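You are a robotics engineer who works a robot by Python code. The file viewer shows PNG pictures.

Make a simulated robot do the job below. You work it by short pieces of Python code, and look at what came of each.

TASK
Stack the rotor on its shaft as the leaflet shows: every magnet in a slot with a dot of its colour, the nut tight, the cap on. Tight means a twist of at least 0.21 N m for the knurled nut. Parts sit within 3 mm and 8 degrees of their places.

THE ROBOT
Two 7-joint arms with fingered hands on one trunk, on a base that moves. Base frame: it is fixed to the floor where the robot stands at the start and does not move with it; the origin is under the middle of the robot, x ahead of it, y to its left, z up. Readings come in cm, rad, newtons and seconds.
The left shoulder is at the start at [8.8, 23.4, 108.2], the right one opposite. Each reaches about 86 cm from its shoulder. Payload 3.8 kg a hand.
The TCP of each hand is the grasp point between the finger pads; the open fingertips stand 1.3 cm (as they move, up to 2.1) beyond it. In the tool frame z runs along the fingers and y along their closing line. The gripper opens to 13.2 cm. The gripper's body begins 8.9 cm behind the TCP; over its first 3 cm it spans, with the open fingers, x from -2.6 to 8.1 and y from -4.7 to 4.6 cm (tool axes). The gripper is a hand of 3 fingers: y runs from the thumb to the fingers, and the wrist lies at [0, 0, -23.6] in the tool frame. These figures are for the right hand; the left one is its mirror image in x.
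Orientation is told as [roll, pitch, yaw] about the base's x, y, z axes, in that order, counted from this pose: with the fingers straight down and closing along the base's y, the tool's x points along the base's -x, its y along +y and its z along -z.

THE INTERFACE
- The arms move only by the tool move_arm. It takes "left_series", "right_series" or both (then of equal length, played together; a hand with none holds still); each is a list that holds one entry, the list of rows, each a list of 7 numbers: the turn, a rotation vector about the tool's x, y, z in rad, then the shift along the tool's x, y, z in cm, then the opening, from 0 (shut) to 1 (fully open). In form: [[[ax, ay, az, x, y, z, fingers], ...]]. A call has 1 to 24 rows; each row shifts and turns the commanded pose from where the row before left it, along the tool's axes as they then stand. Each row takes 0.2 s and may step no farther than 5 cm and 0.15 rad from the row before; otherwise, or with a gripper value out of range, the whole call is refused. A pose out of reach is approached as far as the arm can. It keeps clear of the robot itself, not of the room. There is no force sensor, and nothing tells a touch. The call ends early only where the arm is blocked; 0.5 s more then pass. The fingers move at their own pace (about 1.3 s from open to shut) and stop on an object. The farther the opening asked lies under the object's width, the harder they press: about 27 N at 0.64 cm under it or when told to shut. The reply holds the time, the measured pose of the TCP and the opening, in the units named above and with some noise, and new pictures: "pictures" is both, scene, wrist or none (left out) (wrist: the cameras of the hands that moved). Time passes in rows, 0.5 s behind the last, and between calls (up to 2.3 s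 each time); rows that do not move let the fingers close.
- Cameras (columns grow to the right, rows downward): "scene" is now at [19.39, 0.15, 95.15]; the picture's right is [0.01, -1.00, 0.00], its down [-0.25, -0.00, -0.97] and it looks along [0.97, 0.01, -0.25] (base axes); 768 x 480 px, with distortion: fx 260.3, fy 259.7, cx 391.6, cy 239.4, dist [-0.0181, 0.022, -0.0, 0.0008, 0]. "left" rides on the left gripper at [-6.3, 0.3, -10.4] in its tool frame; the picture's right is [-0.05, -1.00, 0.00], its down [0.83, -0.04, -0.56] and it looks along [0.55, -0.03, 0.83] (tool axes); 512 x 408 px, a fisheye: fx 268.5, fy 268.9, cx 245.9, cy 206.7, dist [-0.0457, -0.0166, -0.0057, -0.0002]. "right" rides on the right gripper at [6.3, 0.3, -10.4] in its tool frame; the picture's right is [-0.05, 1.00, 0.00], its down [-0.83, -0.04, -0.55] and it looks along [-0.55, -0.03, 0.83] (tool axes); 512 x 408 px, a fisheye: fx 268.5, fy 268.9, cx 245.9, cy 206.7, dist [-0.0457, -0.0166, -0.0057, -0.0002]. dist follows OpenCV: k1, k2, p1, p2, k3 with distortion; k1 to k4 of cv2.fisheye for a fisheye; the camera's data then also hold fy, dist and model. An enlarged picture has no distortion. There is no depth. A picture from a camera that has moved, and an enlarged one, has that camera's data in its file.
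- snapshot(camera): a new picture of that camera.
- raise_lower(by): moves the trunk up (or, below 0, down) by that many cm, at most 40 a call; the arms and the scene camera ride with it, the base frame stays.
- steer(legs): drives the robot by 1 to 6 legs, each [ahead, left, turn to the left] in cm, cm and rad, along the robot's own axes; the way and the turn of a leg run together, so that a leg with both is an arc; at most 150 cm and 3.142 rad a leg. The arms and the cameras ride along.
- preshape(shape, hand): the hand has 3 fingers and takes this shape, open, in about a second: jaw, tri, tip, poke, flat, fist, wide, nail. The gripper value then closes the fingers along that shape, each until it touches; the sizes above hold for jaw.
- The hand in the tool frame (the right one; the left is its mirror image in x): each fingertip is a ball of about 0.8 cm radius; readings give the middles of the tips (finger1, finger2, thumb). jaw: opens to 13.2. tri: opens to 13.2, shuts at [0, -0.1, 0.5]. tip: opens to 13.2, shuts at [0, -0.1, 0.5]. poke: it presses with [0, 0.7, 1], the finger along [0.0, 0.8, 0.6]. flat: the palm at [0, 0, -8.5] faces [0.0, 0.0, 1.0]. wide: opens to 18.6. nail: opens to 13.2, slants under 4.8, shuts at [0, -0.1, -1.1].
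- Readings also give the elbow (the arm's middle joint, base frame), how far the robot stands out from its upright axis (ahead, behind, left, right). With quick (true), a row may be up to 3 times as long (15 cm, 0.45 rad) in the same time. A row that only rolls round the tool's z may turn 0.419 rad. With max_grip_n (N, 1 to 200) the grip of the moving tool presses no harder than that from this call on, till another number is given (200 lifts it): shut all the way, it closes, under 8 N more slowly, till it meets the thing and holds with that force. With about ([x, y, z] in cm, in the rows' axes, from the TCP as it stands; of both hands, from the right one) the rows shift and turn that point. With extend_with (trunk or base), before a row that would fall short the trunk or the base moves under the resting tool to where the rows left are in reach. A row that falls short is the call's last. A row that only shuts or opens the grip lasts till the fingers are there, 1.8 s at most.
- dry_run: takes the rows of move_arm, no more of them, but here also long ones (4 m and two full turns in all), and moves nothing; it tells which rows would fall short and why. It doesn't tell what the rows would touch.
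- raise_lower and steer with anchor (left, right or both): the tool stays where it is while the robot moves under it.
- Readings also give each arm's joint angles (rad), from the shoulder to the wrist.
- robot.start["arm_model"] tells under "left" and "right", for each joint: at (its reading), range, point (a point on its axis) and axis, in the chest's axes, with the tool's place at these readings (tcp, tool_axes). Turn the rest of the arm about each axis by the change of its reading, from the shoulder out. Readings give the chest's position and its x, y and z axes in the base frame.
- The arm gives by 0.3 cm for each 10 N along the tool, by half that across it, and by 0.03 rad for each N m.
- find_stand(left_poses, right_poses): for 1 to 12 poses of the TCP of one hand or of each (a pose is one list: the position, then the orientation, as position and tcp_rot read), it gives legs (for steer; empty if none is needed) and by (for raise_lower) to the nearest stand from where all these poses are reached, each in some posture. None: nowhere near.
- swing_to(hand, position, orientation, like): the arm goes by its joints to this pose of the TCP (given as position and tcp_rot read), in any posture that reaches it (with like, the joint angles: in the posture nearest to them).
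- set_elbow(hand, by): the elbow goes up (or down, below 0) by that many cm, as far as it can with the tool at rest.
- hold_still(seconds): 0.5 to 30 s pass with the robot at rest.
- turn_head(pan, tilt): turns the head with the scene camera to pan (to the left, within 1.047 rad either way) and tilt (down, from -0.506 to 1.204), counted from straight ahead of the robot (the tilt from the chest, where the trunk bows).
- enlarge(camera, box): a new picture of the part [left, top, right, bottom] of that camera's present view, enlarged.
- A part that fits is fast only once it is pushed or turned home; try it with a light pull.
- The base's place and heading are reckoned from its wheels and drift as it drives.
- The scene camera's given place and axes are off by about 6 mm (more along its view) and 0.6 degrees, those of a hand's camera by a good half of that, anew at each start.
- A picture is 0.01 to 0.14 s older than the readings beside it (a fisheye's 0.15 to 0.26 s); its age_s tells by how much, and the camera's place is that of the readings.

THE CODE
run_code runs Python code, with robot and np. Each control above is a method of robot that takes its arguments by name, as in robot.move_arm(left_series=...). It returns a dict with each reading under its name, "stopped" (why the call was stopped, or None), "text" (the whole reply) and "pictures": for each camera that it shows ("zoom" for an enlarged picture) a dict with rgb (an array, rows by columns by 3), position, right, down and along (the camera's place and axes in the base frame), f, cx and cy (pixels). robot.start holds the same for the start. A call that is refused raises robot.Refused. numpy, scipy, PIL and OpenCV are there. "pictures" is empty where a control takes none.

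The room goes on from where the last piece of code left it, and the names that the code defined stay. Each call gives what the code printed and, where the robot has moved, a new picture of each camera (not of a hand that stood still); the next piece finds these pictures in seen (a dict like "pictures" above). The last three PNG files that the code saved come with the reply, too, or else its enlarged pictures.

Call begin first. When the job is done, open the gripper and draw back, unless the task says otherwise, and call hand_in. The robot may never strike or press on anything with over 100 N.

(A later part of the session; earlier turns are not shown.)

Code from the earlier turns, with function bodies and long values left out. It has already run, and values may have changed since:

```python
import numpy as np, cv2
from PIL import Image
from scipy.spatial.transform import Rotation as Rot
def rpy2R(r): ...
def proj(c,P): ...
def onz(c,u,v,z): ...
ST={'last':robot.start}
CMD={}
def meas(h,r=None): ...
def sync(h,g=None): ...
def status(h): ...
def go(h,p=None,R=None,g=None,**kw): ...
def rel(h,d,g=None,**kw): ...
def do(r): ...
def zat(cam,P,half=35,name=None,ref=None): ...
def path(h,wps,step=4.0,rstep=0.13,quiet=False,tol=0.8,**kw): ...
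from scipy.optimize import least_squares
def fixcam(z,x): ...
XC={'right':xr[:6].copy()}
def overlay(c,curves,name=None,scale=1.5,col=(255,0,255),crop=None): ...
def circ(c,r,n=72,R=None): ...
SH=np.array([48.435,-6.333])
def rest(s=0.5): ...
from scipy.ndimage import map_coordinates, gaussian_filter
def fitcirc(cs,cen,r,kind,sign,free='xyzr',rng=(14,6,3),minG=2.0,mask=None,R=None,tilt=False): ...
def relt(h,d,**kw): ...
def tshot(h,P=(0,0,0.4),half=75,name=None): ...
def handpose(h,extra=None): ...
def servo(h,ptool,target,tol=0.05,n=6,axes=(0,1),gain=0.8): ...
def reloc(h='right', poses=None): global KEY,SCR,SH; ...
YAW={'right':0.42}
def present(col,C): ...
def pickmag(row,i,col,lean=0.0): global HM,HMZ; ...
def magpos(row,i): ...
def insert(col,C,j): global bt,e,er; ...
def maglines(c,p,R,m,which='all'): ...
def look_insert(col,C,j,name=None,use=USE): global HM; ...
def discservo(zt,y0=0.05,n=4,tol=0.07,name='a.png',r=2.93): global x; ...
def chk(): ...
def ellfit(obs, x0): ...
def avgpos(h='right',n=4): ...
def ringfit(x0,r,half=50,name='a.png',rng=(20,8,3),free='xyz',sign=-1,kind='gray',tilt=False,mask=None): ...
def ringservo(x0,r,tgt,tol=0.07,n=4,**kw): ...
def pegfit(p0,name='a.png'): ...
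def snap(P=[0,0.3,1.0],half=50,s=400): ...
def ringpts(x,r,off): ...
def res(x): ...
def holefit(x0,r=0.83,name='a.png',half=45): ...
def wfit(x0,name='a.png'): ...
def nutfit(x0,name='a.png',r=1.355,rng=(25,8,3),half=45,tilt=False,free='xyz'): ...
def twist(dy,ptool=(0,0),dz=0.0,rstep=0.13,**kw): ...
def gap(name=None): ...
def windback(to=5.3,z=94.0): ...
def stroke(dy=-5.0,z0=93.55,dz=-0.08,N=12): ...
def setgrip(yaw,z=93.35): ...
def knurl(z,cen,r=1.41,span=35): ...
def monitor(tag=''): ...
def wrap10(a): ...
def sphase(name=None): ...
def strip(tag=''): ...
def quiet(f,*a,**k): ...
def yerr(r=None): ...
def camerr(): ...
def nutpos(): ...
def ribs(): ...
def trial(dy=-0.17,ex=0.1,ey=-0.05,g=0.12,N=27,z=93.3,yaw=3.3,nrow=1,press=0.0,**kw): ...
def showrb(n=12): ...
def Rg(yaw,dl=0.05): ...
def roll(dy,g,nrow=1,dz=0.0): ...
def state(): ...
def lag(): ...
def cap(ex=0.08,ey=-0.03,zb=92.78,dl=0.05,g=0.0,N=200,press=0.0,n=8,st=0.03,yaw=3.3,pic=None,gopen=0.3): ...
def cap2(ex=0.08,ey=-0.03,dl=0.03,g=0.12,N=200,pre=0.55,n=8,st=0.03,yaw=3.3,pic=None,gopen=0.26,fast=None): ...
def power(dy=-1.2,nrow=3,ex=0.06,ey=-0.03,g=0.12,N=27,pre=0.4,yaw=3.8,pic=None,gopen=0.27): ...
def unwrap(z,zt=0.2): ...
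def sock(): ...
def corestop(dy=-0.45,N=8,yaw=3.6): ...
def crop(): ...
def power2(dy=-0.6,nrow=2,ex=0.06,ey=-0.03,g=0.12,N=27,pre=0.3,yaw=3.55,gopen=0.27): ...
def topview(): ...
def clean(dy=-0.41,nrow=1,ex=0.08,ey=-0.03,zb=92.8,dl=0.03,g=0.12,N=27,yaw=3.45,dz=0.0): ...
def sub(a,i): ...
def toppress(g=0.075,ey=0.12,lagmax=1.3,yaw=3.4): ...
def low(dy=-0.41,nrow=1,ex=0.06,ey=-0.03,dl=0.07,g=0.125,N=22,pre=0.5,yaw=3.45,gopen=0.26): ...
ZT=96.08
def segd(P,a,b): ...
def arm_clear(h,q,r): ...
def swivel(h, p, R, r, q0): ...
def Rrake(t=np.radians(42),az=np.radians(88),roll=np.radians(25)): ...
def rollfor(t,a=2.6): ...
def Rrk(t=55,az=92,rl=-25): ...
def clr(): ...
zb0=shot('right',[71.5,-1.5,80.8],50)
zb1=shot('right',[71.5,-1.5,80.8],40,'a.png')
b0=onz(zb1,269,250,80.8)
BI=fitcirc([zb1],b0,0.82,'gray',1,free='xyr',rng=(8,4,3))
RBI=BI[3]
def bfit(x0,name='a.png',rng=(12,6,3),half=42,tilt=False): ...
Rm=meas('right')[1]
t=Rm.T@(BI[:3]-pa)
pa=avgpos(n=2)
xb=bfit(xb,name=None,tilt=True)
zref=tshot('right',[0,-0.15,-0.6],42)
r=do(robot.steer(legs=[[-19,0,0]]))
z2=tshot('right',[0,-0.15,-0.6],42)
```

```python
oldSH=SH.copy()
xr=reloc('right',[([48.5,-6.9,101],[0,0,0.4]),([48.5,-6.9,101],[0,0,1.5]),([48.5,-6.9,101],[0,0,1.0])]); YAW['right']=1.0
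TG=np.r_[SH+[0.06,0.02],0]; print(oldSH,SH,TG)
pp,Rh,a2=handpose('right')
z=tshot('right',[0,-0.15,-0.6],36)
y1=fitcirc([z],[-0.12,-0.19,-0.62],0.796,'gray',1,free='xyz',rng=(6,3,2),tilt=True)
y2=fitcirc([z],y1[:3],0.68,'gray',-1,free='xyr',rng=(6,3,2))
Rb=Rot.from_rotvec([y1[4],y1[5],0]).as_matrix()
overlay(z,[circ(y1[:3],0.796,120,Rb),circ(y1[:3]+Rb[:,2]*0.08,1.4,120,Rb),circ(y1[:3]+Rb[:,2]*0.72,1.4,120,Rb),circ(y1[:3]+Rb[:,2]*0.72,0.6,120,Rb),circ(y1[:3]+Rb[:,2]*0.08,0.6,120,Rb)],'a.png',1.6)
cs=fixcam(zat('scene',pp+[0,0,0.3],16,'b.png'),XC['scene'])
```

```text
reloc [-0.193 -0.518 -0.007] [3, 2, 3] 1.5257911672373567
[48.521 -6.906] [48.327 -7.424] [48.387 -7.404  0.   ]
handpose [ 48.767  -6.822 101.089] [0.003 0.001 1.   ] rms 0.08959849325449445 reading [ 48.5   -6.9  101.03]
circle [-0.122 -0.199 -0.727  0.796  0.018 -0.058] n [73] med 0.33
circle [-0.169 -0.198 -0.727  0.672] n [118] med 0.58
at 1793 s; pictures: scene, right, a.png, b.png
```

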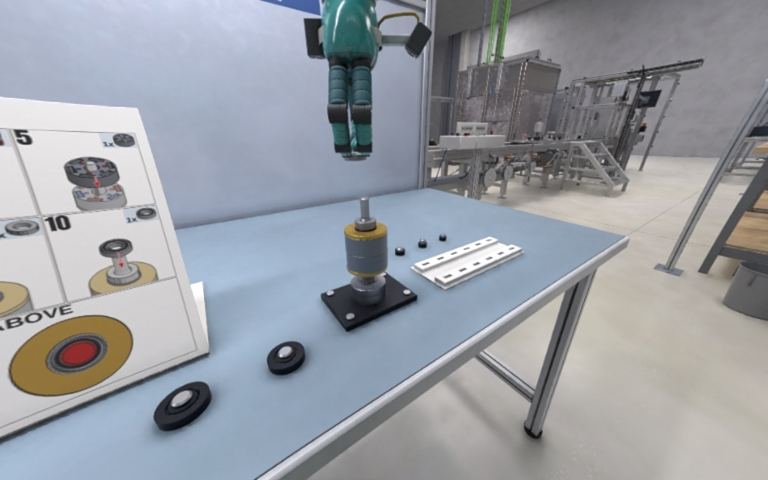

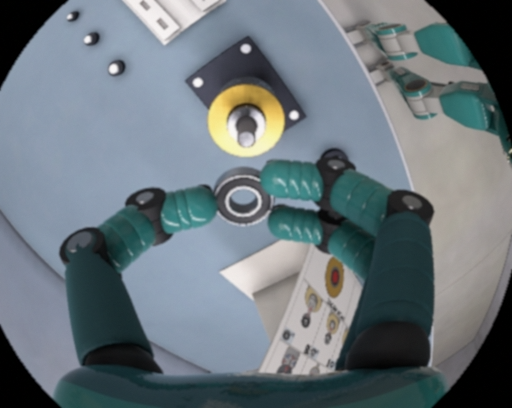

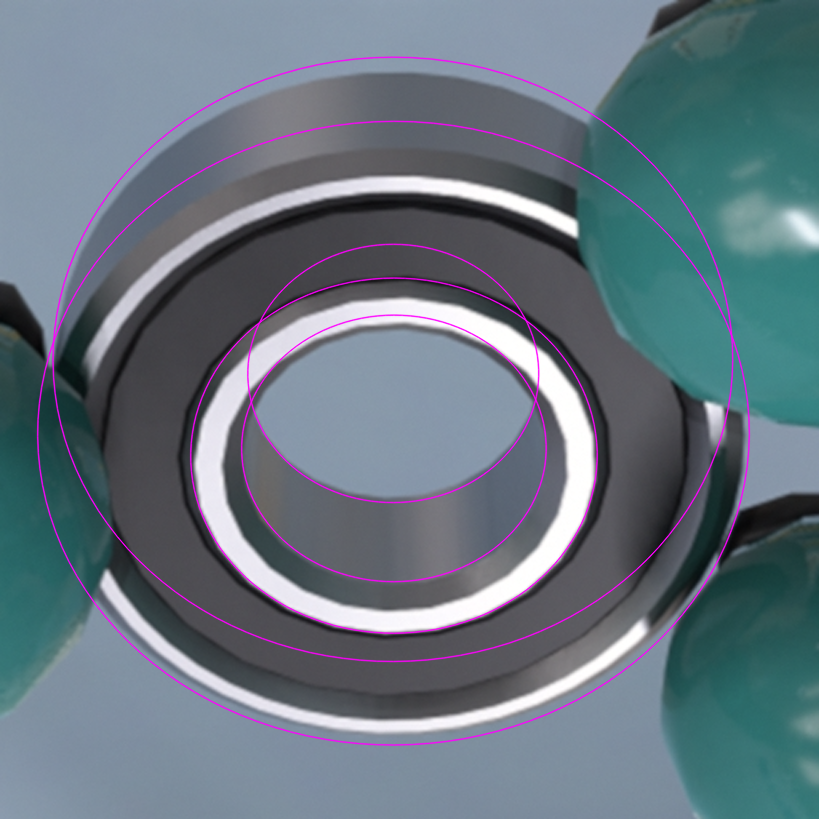

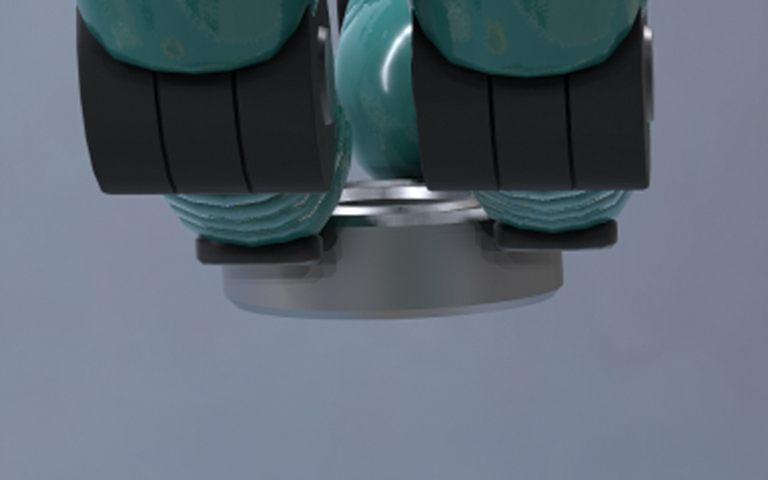

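```python
def ridge(c,P,cen,rng):
    g=gaussian_filter(c['rgb'].astype(float).mean(2),0.8); uv=proj(c,P); t=np.roll(uv,-1,0)-np.roll(uv,1,0); n=np.stack([t[:,1],-t[:,0]],1); n/=np.linalg.norm(n,axis=1,keepdims=True)
    s=np.arange(-rng,rng+.01,0.25); out=[]
    for i in range(len(uv)):
        q=uv[i]+s[:,None]*n[i]
        if q.min()<1 or q.max()>510: continue
        pr=map_coordinates(g,[q[:,1],q[:,0]],order=1); m=pr.max()
        if m<185: continue
        w=np.clip(pr-(m-35),0,None)
        if w[0]>0 or w[-1]>0: continue
        out.append((i,uv[i]+n[i]*(w@s/w.sum()),n[i]))
    return out
def ringsfit(c,x0,radii,free,rngs=(20,13,11)):
    x=np.r_[x0,radii].astype(float)
    def P(x,k): return circ(x[:3],x[5+k],120,Rot.from_rotvec([x[3],x[4],0]).as_matrix())[:-1]
    for rg in rngs:
        E=[ridge(c,P(x,k),x[:3],rg) for k in range(2)]
        def res(y):
            xx=x.copy(); xx[free]=y; o=[]
            for k in range(2):
                uv=proj(c,P(xx,k)); o+=[(uv[i]-q)@n for i,q,n in E[k]]
            return np.array(o)
        s=least_squares(res,x[free],loss='cauchy',f_scale=0.7); x[free]=s.x
    print('rings',x,[len(e) for e in E],round(float(np.median(np.abs(s.fun))),2)); return x
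b0=onz(zb0,256,256,80.8); Image.fromarray(zb0['rgb']).save('c.png')
y0=fitcirc([zb0],BI[:3],0.79,'gray',1,free='xy',rng=(40,15,5))
c0=ringsfit(zb0,np.r_[y0[:3],0,0],[0.73,1.29],[0,1,5,6],rngs=(12,10))
RAD=c0[5:]
XB=ringsfit(z,[-0.17,-0.2,-0.55,0,0],RAD,[0,1,2,3,4])
Rb=Rot.from_rotvec([XB[3],XB[4],0]).as_matrix()
overlay(z,[circ(XB[:3],RAD[0],120,Rb),circ(XB[:3]+Rb[:,2]*0.08,1.4,120,Rb),circ(XB[:3]+Rb[:,2]*0.72,1.4,120,Rb),circ(XB[:3]+Rb[:,2]*0.72,0.6,120,Rb),circ(XB[:3]+Rb[:,2]*0.08,0.6,120,Rb)],'a.png',1.6)
```

```text
circle [71.738 -1.586 80.8    0.79 ] n [120] med 0.56
rings [71.737 -1.587 80.8    0.     0.     0.738  1.286] [120, 77] 0.12
rings [-0.247 -0.202 -0.606  0.026  0.013  0.738  1.286] [120, 73] 0.14
at 1793 s; pictures: c.png, a.png
```

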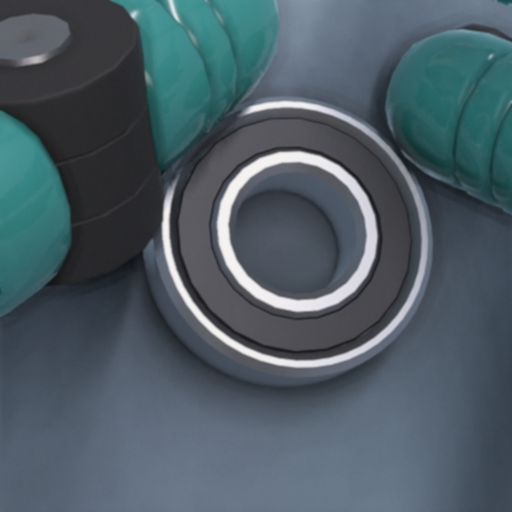

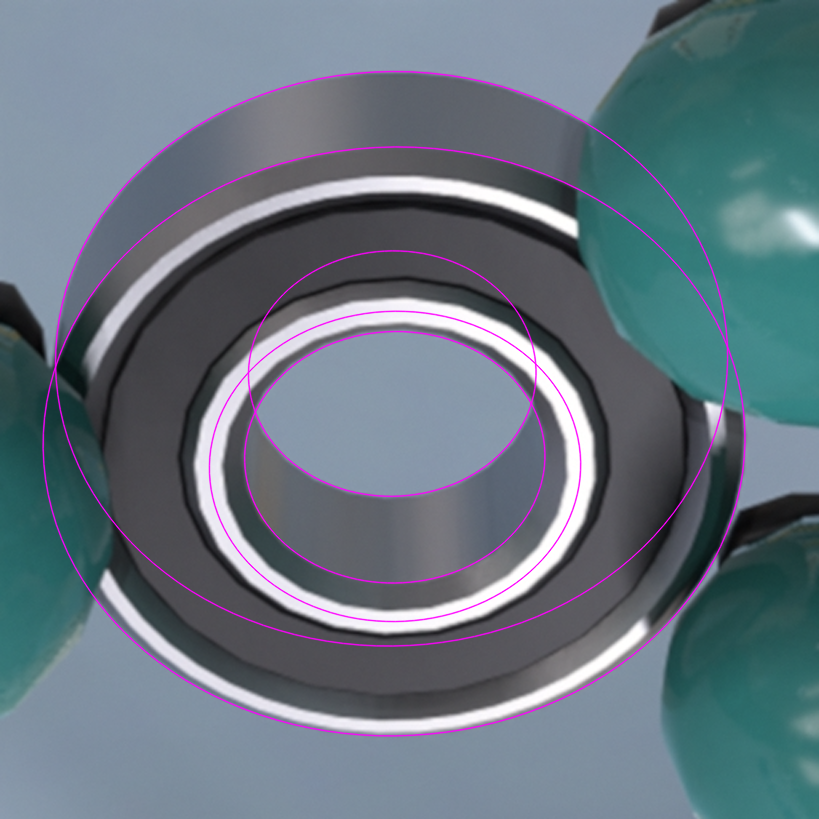

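```python
PB=XB[:3]+0.8*Rb[:,2]
Rh_=rpy2R([0,0,1.0])@Rb.T
off=pp-CMD['right']['p']
go('right',np.r_[TG[:2],ZT+1.2]-Rh_@PB-off,Rh_,step=1.5,quiet=True); rest()
pp,Rh=servo('right',PB,np.r_[TG[:2],ZT+0.45],tol=0.05,n=5,axes=(0,1,2),gain=0.75)
z=tshot('right',[0,-0.15,0],45); t=Rh.T@(np.r_[TG[:2],ZT]-pp); print(t,PB)
overlay(z,[circ(t,0.49,120,Rb),circ(t+Rb[:,2]*0.1,0.595,120,Rb),circ(t+Rb[:,2]*2.7,0.595,120,Rb),circ(t+Rb[:,2]*2.98,1.36,120,Rb)],'a.png',1.4)
zat('scene',np.r_[TG[:2],96],14,'b.png');
```

```text
handpose [47.958 -7.537 97.394] [ 0.024 -0.014  1.   ] rms 0.08514739682009705 reading [47.81 -7.55 97.39]
   err [ 0.116  0.05  -0.669]
handpose [48.043 -7.435 96.977] [ 0.023 -0.011  1.001] rms 0.12686556321275558 reading [47.85 -7.45 96.95]
   err [ 0.031 -0.052 -0.251]
handpose [48.087 -7.552 96.715] [ 0.023 -0.014  1.   ] rms 0.07760251623450196 reading [47.88 -7.63 96.67]
   err [-0.013  0.065  0.01 ]
handpose [48.097 -7.541 96.725] [ 0.023 -0.014  1.   ] rms 0.07753291263022885 reading [47.88 -7.62 96.68]
   err [-0.023  0.054  0.   ]
handpose [48.127 -7.411 96.746] [ 0.02  -0.013  1.   ] rms 0.061790232197765686 reading [47.98 -7.41 96.87]
   err [-0.053 -0.076 -0.021]
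[-0.138 -0.229  0.664] [-0.237 -0.223  0.193]
at 1798 s; pictures: scene, right, a.png, b.png
```

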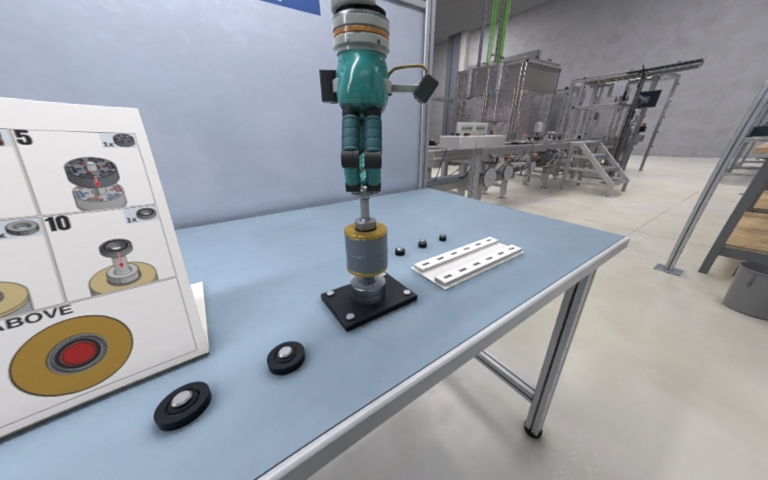

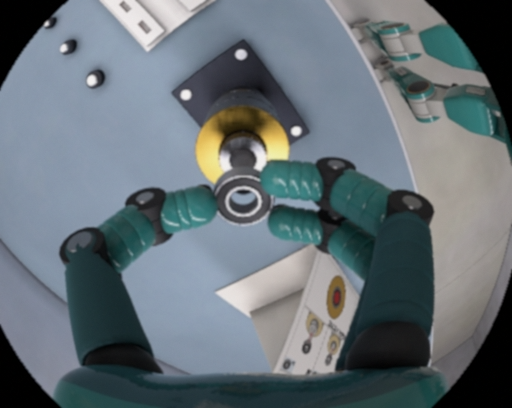

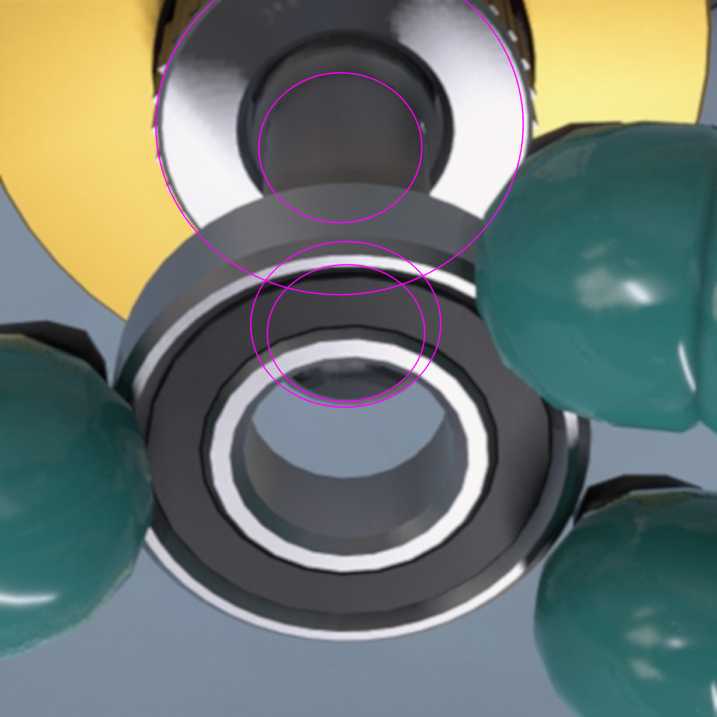

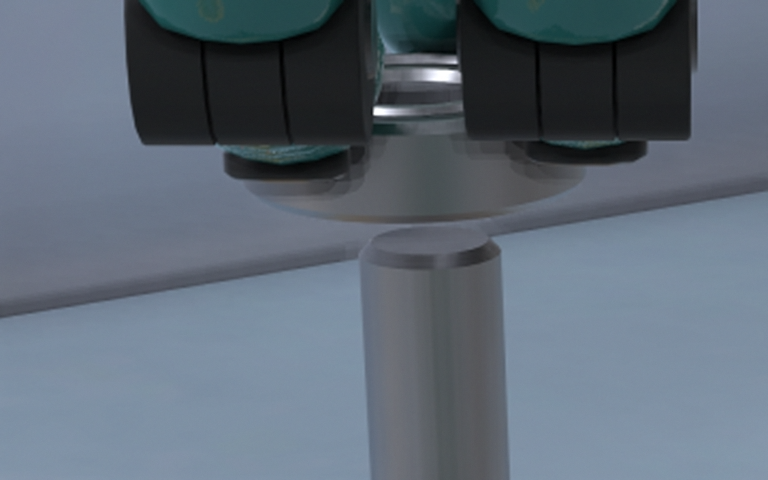

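```python
import inspect
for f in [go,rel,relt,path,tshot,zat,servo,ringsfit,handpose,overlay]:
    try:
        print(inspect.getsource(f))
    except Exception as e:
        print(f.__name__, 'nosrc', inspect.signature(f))
print(CMD['right'])
status()
print(XB, PB, RAD)
```

```text
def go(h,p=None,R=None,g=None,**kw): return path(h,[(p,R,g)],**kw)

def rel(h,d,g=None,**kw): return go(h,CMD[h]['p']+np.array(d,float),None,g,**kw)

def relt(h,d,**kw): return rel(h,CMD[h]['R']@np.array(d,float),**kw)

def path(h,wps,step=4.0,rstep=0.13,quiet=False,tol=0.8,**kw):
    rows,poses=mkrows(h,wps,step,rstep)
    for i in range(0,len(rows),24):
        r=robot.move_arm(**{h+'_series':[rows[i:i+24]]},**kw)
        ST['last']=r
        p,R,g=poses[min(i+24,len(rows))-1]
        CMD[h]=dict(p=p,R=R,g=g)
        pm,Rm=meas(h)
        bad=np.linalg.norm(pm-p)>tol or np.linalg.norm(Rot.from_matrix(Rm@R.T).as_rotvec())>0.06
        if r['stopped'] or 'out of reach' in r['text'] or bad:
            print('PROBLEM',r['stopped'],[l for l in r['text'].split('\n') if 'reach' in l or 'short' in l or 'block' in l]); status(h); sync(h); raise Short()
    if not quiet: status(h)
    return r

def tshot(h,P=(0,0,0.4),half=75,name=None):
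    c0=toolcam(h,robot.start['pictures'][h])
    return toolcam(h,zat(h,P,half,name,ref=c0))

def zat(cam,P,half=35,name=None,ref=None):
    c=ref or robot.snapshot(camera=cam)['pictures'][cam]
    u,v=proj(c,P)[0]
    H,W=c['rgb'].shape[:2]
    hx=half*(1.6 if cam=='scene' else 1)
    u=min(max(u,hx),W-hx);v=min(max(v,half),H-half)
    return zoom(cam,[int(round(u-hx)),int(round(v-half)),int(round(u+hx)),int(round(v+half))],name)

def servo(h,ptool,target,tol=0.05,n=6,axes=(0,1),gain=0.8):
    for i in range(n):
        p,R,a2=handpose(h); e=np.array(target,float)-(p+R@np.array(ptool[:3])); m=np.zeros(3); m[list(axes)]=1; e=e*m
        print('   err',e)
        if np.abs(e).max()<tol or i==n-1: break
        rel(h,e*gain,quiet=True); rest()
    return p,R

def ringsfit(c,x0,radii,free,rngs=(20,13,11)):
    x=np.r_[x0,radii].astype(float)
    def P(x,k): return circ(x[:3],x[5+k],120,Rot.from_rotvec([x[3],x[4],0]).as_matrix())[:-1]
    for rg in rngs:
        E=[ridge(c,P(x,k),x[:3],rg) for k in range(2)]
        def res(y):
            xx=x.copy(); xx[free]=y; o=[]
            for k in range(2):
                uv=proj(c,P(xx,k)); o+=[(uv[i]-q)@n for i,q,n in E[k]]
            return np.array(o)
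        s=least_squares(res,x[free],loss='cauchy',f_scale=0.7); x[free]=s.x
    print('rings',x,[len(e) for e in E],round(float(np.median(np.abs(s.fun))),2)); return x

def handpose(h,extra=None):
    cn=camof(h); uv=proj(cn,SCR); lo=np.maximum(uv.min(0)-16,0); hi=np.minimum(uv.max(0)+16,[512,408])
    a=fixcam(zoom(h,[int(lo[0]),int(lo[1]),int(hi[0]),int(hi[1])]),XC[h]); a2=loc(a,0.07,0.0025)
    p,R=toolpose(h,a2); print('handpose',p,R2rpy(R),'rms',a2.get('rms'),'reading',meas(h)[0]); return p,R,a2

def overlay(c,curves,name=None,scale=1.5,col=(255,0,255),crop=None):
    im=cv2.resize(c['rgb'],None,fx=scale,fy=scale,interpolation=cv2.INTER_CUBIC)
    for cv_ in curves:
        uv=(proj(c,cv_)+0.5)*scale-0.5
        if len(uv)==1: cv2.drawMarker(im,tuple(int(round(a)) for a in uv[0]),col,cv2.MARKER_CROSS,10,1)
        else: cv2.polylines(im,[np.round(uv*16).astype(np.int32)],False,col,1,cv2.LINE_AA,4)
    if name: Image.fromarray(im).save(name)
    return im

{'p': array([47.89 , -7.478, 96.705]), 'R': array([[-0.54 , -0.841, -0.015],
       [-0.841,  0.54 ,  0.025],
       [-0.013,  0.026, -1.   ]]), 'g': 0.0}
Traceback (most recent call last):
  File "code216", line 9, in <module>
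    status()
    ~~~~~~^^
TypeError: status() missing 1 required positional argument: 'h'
at 1798 s; pictures: none, as the robot has not moved
```

```python
status('right'); print(XB,PB,RAD)
rel('right',[-0.05,-0.08,0],quiet=True); rest()
p,R,a2=handpose('right')
print('bearing bottom world',p+R@np.array(PB),'TG',TG)
w=tshot('right',[0,-0.15,-0.2],45,'w.png')
s=zat('scene',[48.35,-7.41,96.2],14,'s.png')
```

```text
right t 1798.1 pos [47.98 -7.41 96.87] rpy [ 0.022 -0.014  1.001] w 1.69 err [0.09  0.068 0.165] rerr [-0.001 -0.004  0.001] stopped None
[-0.247 -0.202 -0.606  0.026  0.013  0.738  1.286] [-0.237 -0.223  0.193] [0.738 1.286]
handpose [48.095 -7.505 96.812] [ 0.022 -0.013  1.   ] rms 0.07299434471275577 reading [47.97 -7.6  96.91]
bearing bottom world [48.409 -7.422 96.617] TG [48.387 -7.404  0.   ]
at 1799 s; pictures: scene, w.png, s.png
```

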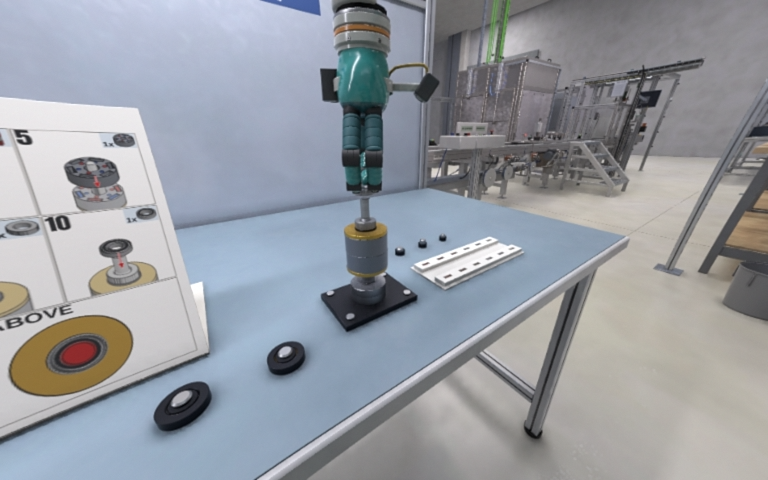

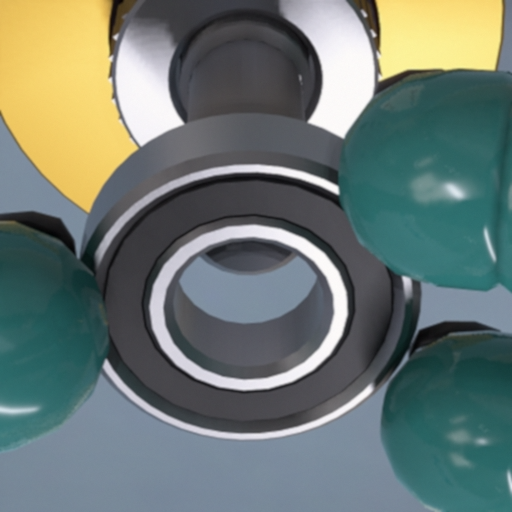

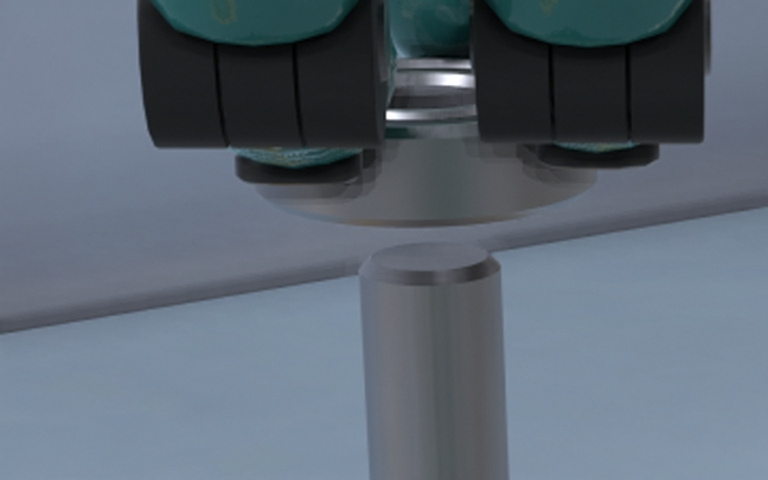

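```python
rel('right',[0,0,-0.4],quiet=True); rest()
p,R,a2=handpose('right')
pb=p+R@np.array(PB); print('bearing bottom world',pb,'TG',TG)
w=tshot('right',[0,-0.15,-0.2],45)
x=ringsfit(w,XB[:5],RAD,[0,1,2,3,4])
toT=lambda P:(np.array(P)-p)@R
st=np.array([TG[0],TG[1],ZT])
cur=[toT(circ(st,0.49)),toT(circ(st-[0,0,0.1],0.59)),toT(circ(st-[0,0,2.7],0.59)),circ(PB,0.6),circ(PB,1.4)]
overlay(w,cur,'w.png',scale=1.7)
s=zat('scene',[48.35,-7.41,96.2],14,'s.png')
status('right')
```

```text
handpose [48.034 -7.492 96.364] [ 0.023 -0.013  1.   ] rms 0.04341609634191886 reading [47.91 -7.46 96.39]
bearing bottom world [48.347 -7.409 96.168] TG [48.387 -7.404  0.   ]
rings [-0.249 -0.203 -0.6    0.027  0.014  0.738  1.286] [103, 58] 0.12
right t 1800.2 pos [47.91 -7.46 96.39] rpy [ 0.022 -0.014  1.001] w 1.69 err [0.07  0.098 0.085] rerr [-0.001 -0.004  0.001] stopped None
at 1800 s; pictures: scene, right, w.png, s.png
```

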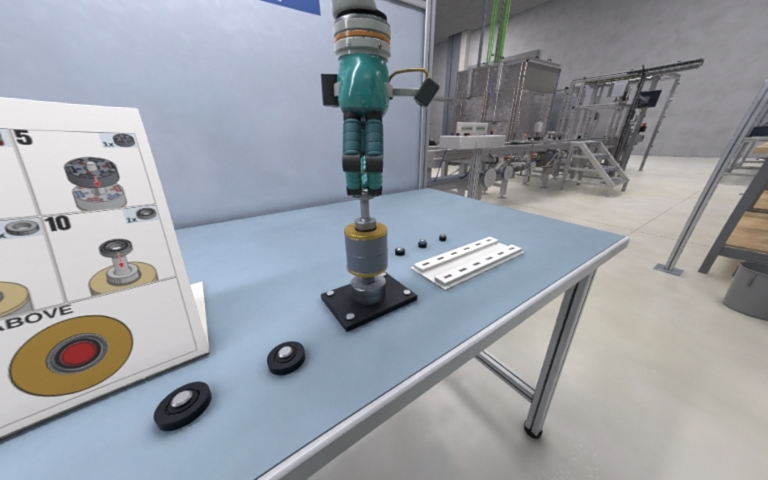

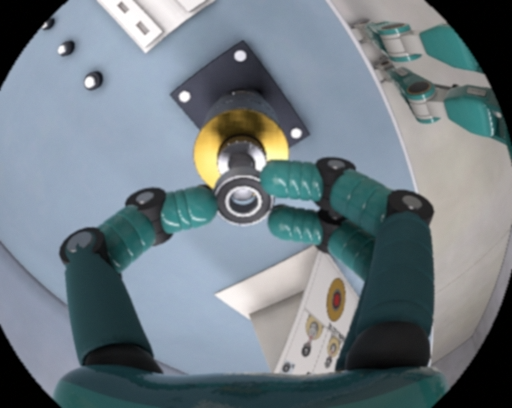

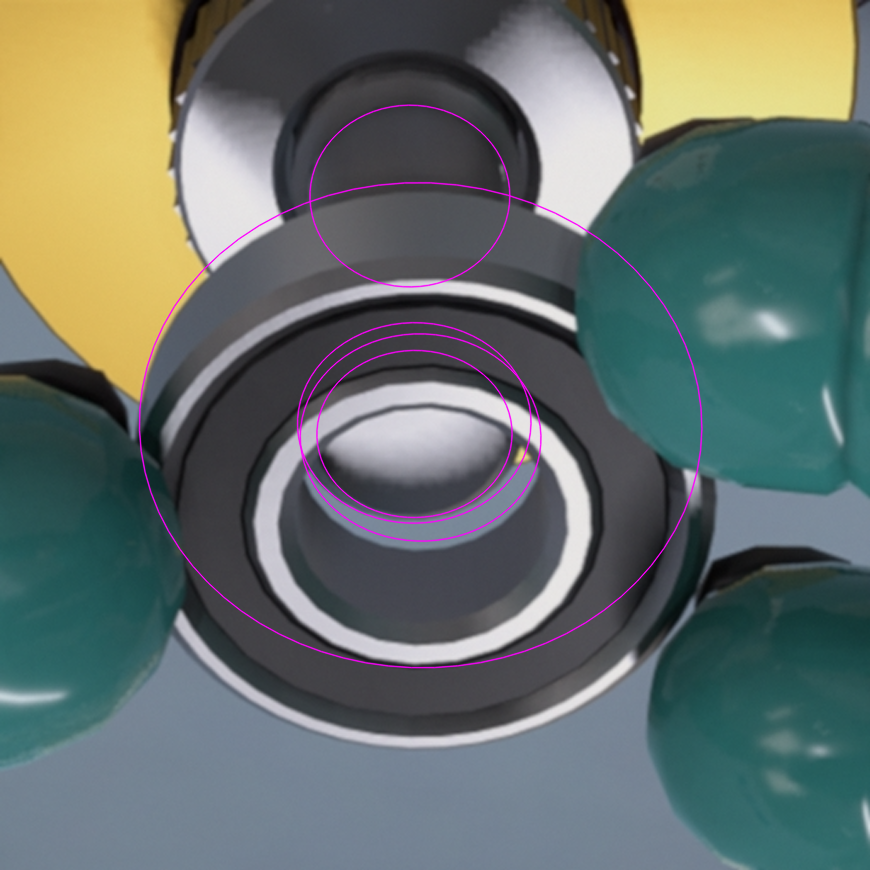

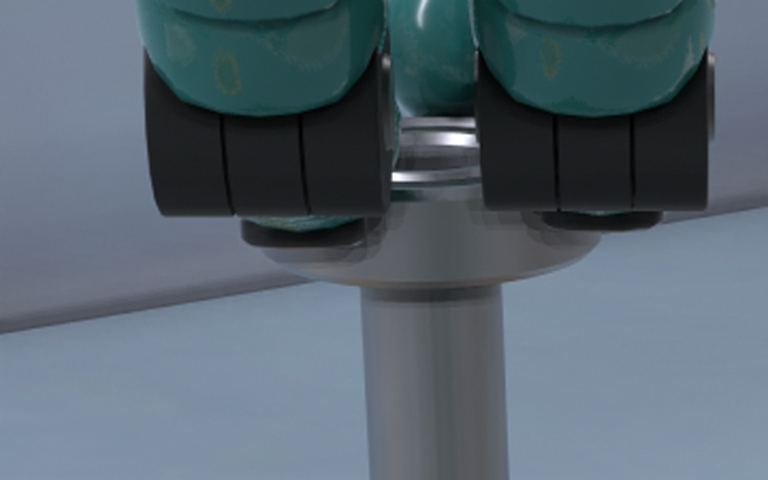

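```python
def bstep(dz,name=None):
    rel('right',[0,0,dz],quiet=True,tol=2.5); rest()
    w=tshot('right',[0,-0.15,-0.6],36,name)
    x=ringsfit(w,XB[:5],RAD,[0,1,2,3,4]); status('right'); return x
for i in range(3):
    x=bstep(-0.17,'w.png')
    if x[2]<-0.68 or abs(x[3]-0.027)>0.06 or abs(x[4]-0.014)>0.06: break
s=zat('scene',[48.35,-7.41,96.2],14,'s.png')
```

```text
rings [-0.244 -0.275 -0.61  -0.023  0.001  0.738  1.286] [99, 56] 0.14
right t 1801.2 pos [47.95 -7.52 96.26] rpy [ 0.022 -0.014  1.001] w 1.7 err [0.11  0.038 0.125] rerr [-0.001 -0.004  0.001] stopped None
rings [-0.245 -0.277 -0.608 -0.024  0.001  0.738  1.286] [80, 47] 0.14
right t 1802.2 pos [47.95 -7.62 96.1 ] rpy [ 0.022 -0.014  1.001] w 1.7 err [ 0.11  -0.062  0.135] rerr [-0.001 -0.004  0.001] stopped None
rings [-0.245 -0.201 -0.563  0.011  0.006  0.738  1.286] [109, 54] 0.13
right t 1803.5 pos [48.04 -7.45 95.89] rpy [ 0.022 -0.014  1.001] w 1.6 err [0.2   0.108 0.095] rerr [-0.001 -0.004  0.001] stopped None
at 1804 s; pictures: scene, right, w.png, s.png
```

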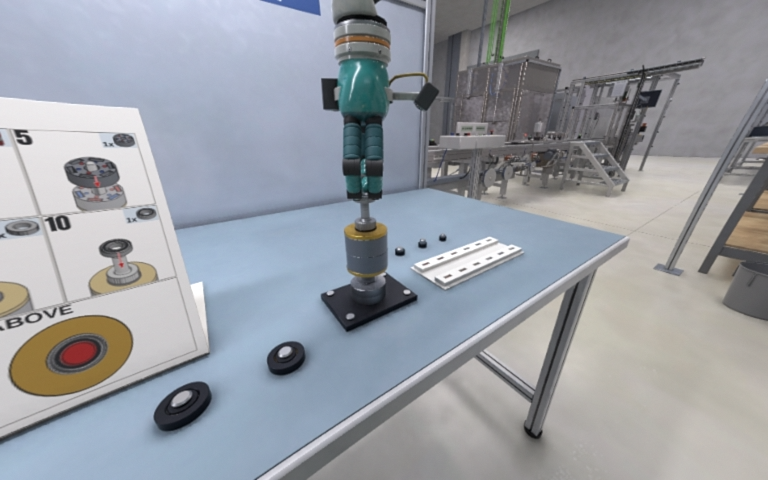

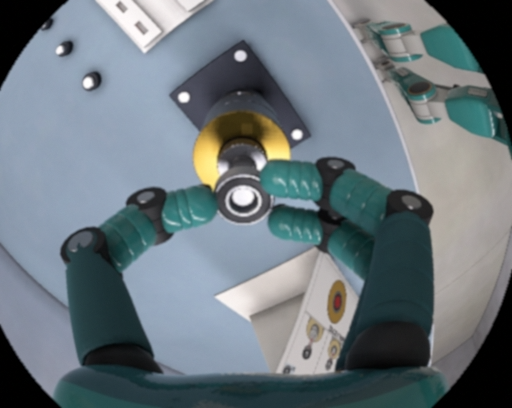

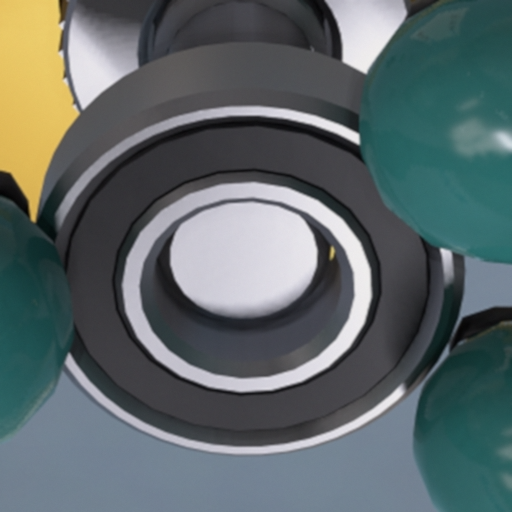

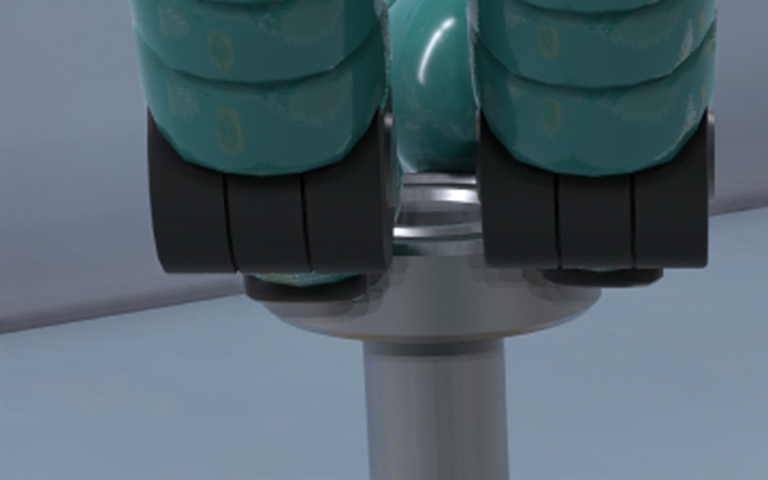

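```python
for i in range(5):
    x=bstep(-0.3,'w.png')
    if x[2]<-0.72 or abs(x[3]-0.027)>0.09 or abs(x[4]-0.014)>0.09: break
s=zat('scene',[48.35,-7.41,94.6],16,'s.png')
```

```text
rings [-0.248 -0.201 -0.56   0.011  0.005  0.738  1.286] [120, 59] 0.14
right t 1804.7 pos [47.83 -7.55 95.64] rpy [ 0.022 -0.014  1.001] w 1.6 err [-0.01   0.008  0.145] rerr [-0.001 -0.004  0.001] stopped None
rings [-0.246 -0.2   -0.564  0.01   0.006  0.738  1.286] [120, 60] 0.14
right t 1805.8 pos [47.94 -7.64 95.38] rpy [ 0.022 -0.014  1.001] w 1.6 err [ 0.1   -0.082  0.185] rerr [-0.001 -0.004  0.001] stopped None
rings [-0.24  -0.199 -0.571  0.01   0.01   0.738  1.286] [61, 55] 0.15
right t 1806.7 pos [47.87 -7.61 94.94] rpy [ 0.022 -0.014  1.001] w 1.6 err [ 0.03  -0.052  0.045] rerr [-0.001 -0.004  0.001] stopped None
rings [-0.242 -0.199 -0.569  0.01   0.009  0.738  1.286] [52, 60] 0.13
right t 1807.8 pos [47.78 -7.55 94.66] rpy [ 0.022 -0.014  1.001] w 1.6 err [-0.06   0.008  0.065] rerr [-0.001 -0.004  0.001] stopped None
rings [-0.245 -0.198 -0.566  0.01   0.01   0.738  1.286] [50, 58] 0.17
right t 1808.8 pos [47.84 -7.45 94.34] rpy [ 0.022 -0.014  1.001] w 1.6 err [-0.     0.108  0.045] rerr [-0.001 -0.004  0.001] stopped None
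at 1809 s; pictures: scene, right, w.png, s.png
```

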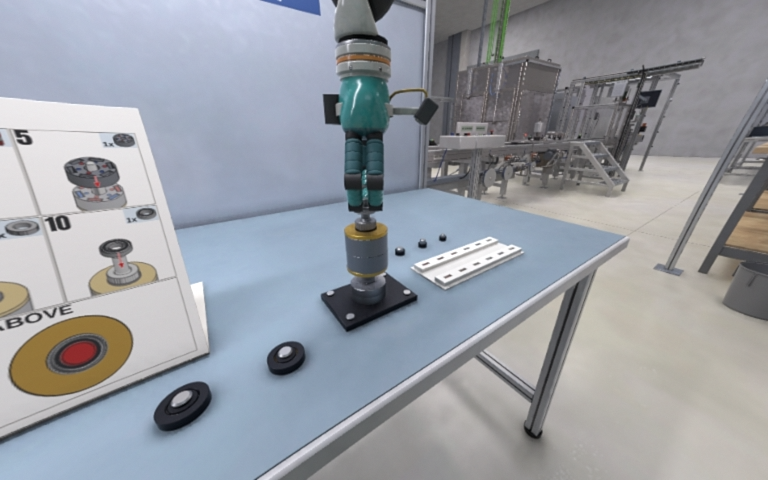

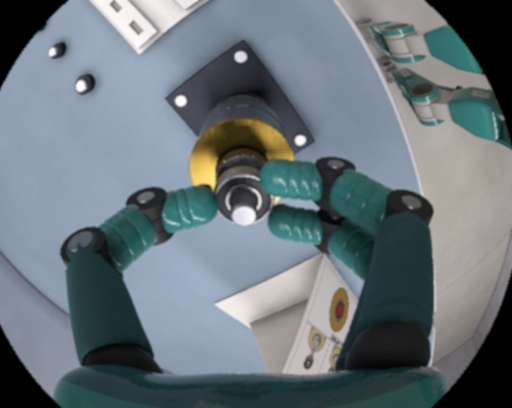

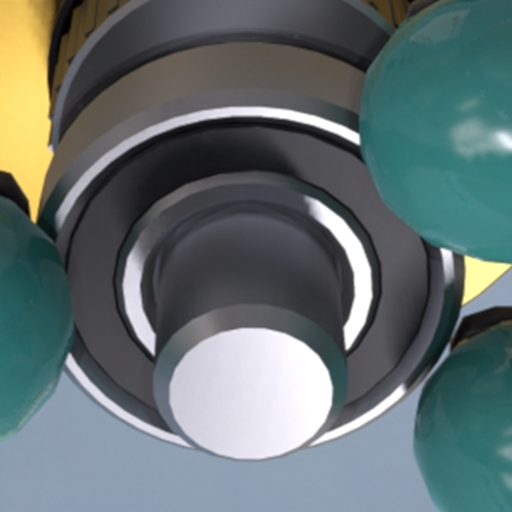

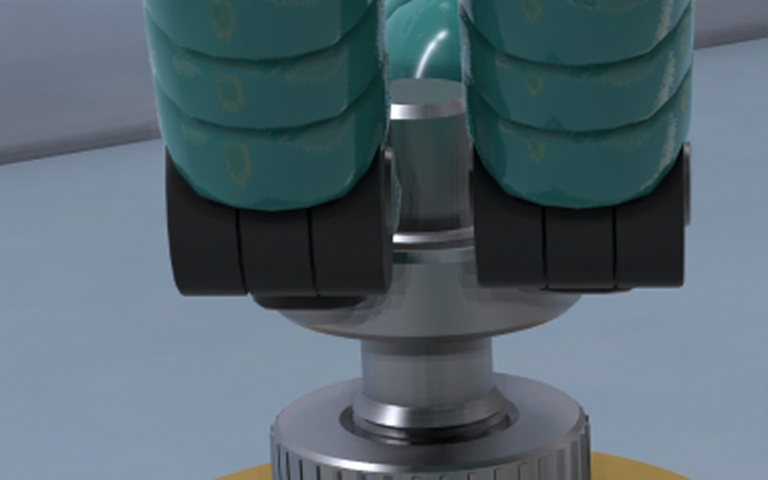

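```python
for i in range(6):
    x=bstep(-0.18,'w.png')
    if x[2]<-0.64 or abs(x[3]-0.01)>0.06 or abs(x[4]-0.01)>0.06: break
s=zat('scene',[48.35,-7.41,94.2],16,'s.png')
p,R,a2=handpose('right'); print('bearing top',p+R@x[:3])
```

```text
rings [-0.242 -0.198 -0.569  0.01   0.011  0.738  1.286] [49, 40] 0.18
right t 1809.8 pos [47.89 -7.62 94.27] rpy [ 0.022 -0.014  1.001] w 1.6 err [ 0.05  -0.062  0.155] rerr [-0.001 -0.004  0.001] stopped None
rings [-0.242 -0.198 -0.569  0.009  0.01   0.738  1.286] [50, 34] 0.21
right t 1810.8 pos [47.91 -7.65 94.12] rpy [ 0.022 -0.014  1.001] w 1.6 err [ 0.07  -0.092  0.185] rerr [-0.001 -0.004  0.001] stopped None
rings [-0.241 -0.197 -0.57   0.009  0.014  0.738  1.286] [49, 29] 0.22
right t 1812.5 pos [48.04 -7.4  93.84] rpy [ 0.022 -0.014  1.001] w 1.6 err [0.2   0.158 0.085] rerr [-0.001 -0.004  0.001] stopped None
rings [-0.24  -0.197 -0.572  0.01   0.015  0.738  1.286] [47, 26] 0.19
right t 1813.5 pos [47.86 -7.41 93.71] rpy [ 0.022 -0.014  1.001] w 1.6 err [0.02  0.148 0.135] rerr [-0.001 -0.004  0.001] stopped None
rings [-0.241 -0.197 -0.572  0.009  0.013  0.738  1.286] [48, 26] 0.19
right t 1814.7 pos [47.83 -7.54 93.44] rpy [ 0.022 -0.014  1.001] w 1.6 err [-0.01   0.018  0.045] rerr [-0.001 -0.004  0.001] stopped None
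rings [-0.246 -0.193 -0.583  0.011  0.025  0.738  1.286] [44, 23] 0.17
right t 1815.6 pos [47.97 -7.38 93.38] rpy [ 0.022 -0.016  1.001] w 1.61 err [0.13  0.178 0.165] rerr [ 0.    -0.005  0.001] stopped None
handpose [48.122 -7.483 93.474] [ 0.024 -0.013  1.   ] rms 0.12379906546731748 reading [47.97 -7.38 93.38]
bearing top [48.425 -7.394 94.055]
at 1816 s; pictures: scene, right, w.png, s.png
```

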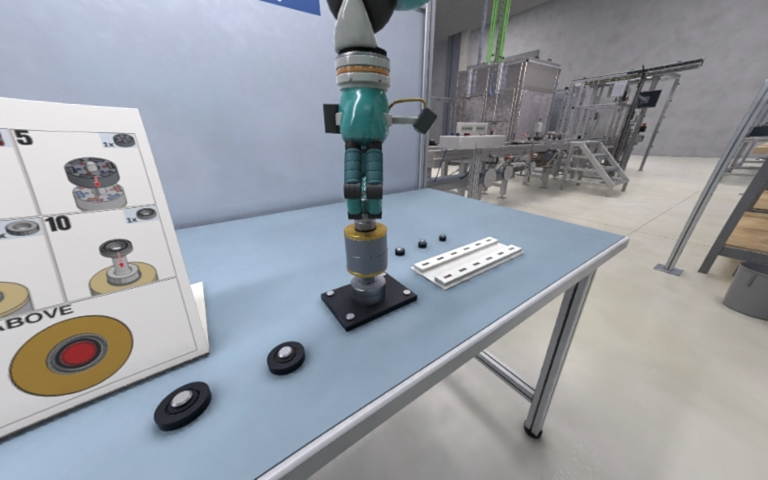

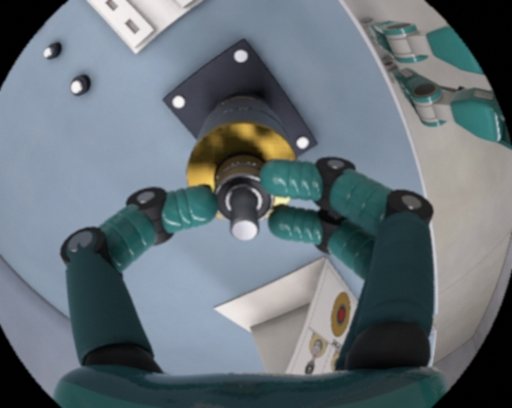

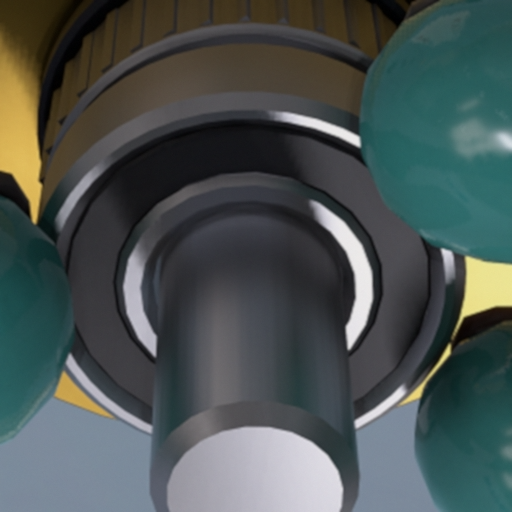

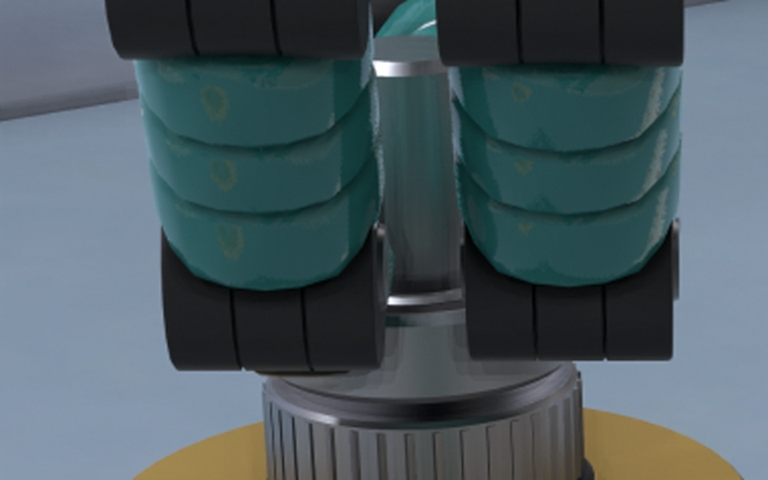

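```python
for i in range(2):
    x=bstep(-0.15,'w.png')
    p,R,a2=handpose('right'); print('bearing top',p+R@x[:3])
    if x[2]<-0.70: break
s=zat('scene',[48.35,-7.41,94.2],16,'s.png')
```

```text
rings [-0.286 -0.183 -0.634  0.02   0.025  0.738  1.286] [34, 16] 0.23
right t 1816.5 pos [47.92 -7.48 93.33] rpy [ 0.023 -0.016  1.001] w 1.6 err [0.08  0.078 0.265] rerr [ 0.001 -0.005  0.001] stopped None
handpose [48.077 -7.43  93.381] [ 0.021 -0.013  1.   ] rms 0.06865716613716565 reading [47.92 -7.48 93.33]
bearing top [48.392 -7.302 94.014]
rings [-0.279 -0.167 -0.804  0.007  0.038  0.738  1.286] [48, 26] 0.22
right t 1817.4 pos [48.02 -7.43 93.25] rpy [ 0.023 -0.016  1.001] w 1.66 err [0.18  0.128 0.335] rerr [ 0.001 -0.005  0.001] stopped None
handpose [48.055 -7.394 93.244] [ 0.018 -0.014  0.999] rms 0.05860221021872418 reading [48.02 -7.43 93.25]
bearing top [48.352 -7.267 94.048]
at 1817 s; pictures: scene, w.png, s.png
```

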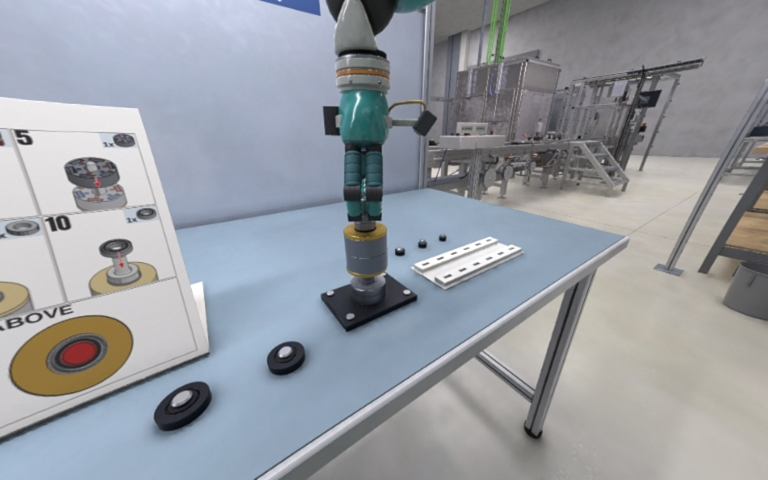

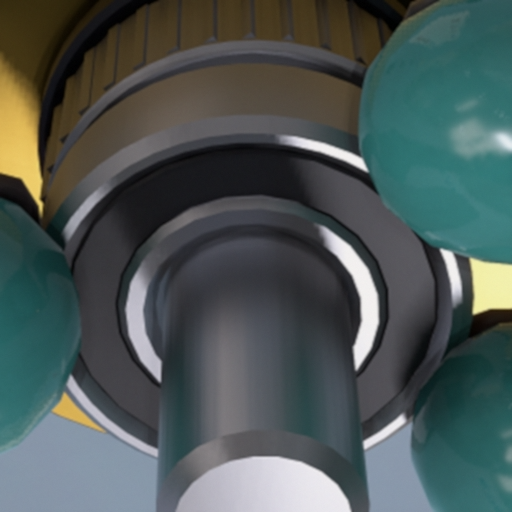

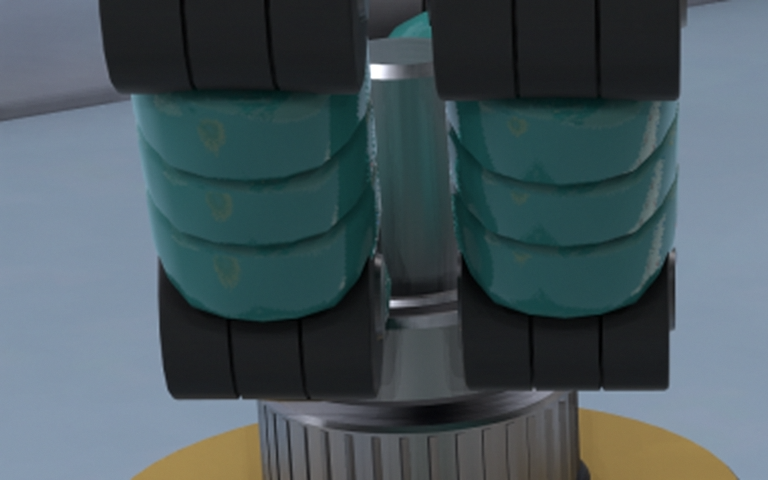

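```python
rel('right',[0,0,0.15],quiet=True,tol=2.5)
go('right',g=0.21); rest()
w=tshot('right',[0,-0.15,-0.6],50,'w.png')
status('right')
```

```text
right t 1818.9 pos [47.87 -7.34 93.18] rpy [ 0.025 -0.015  1.002] w 2.69 err [0.03  0.218 0.115] rerr [ 0.001 -0.002  0.002] stopped None
right t 1819.4 pos [47.88 -7.34 93.19] rpy [ 0.025 -0.015  1.002] w 2.74 err [0.04  0.218 0.125] rerr [ 0.001 -0.002  0.002] stopped None
at 1819 s; pictures: scene, right, w.png
```

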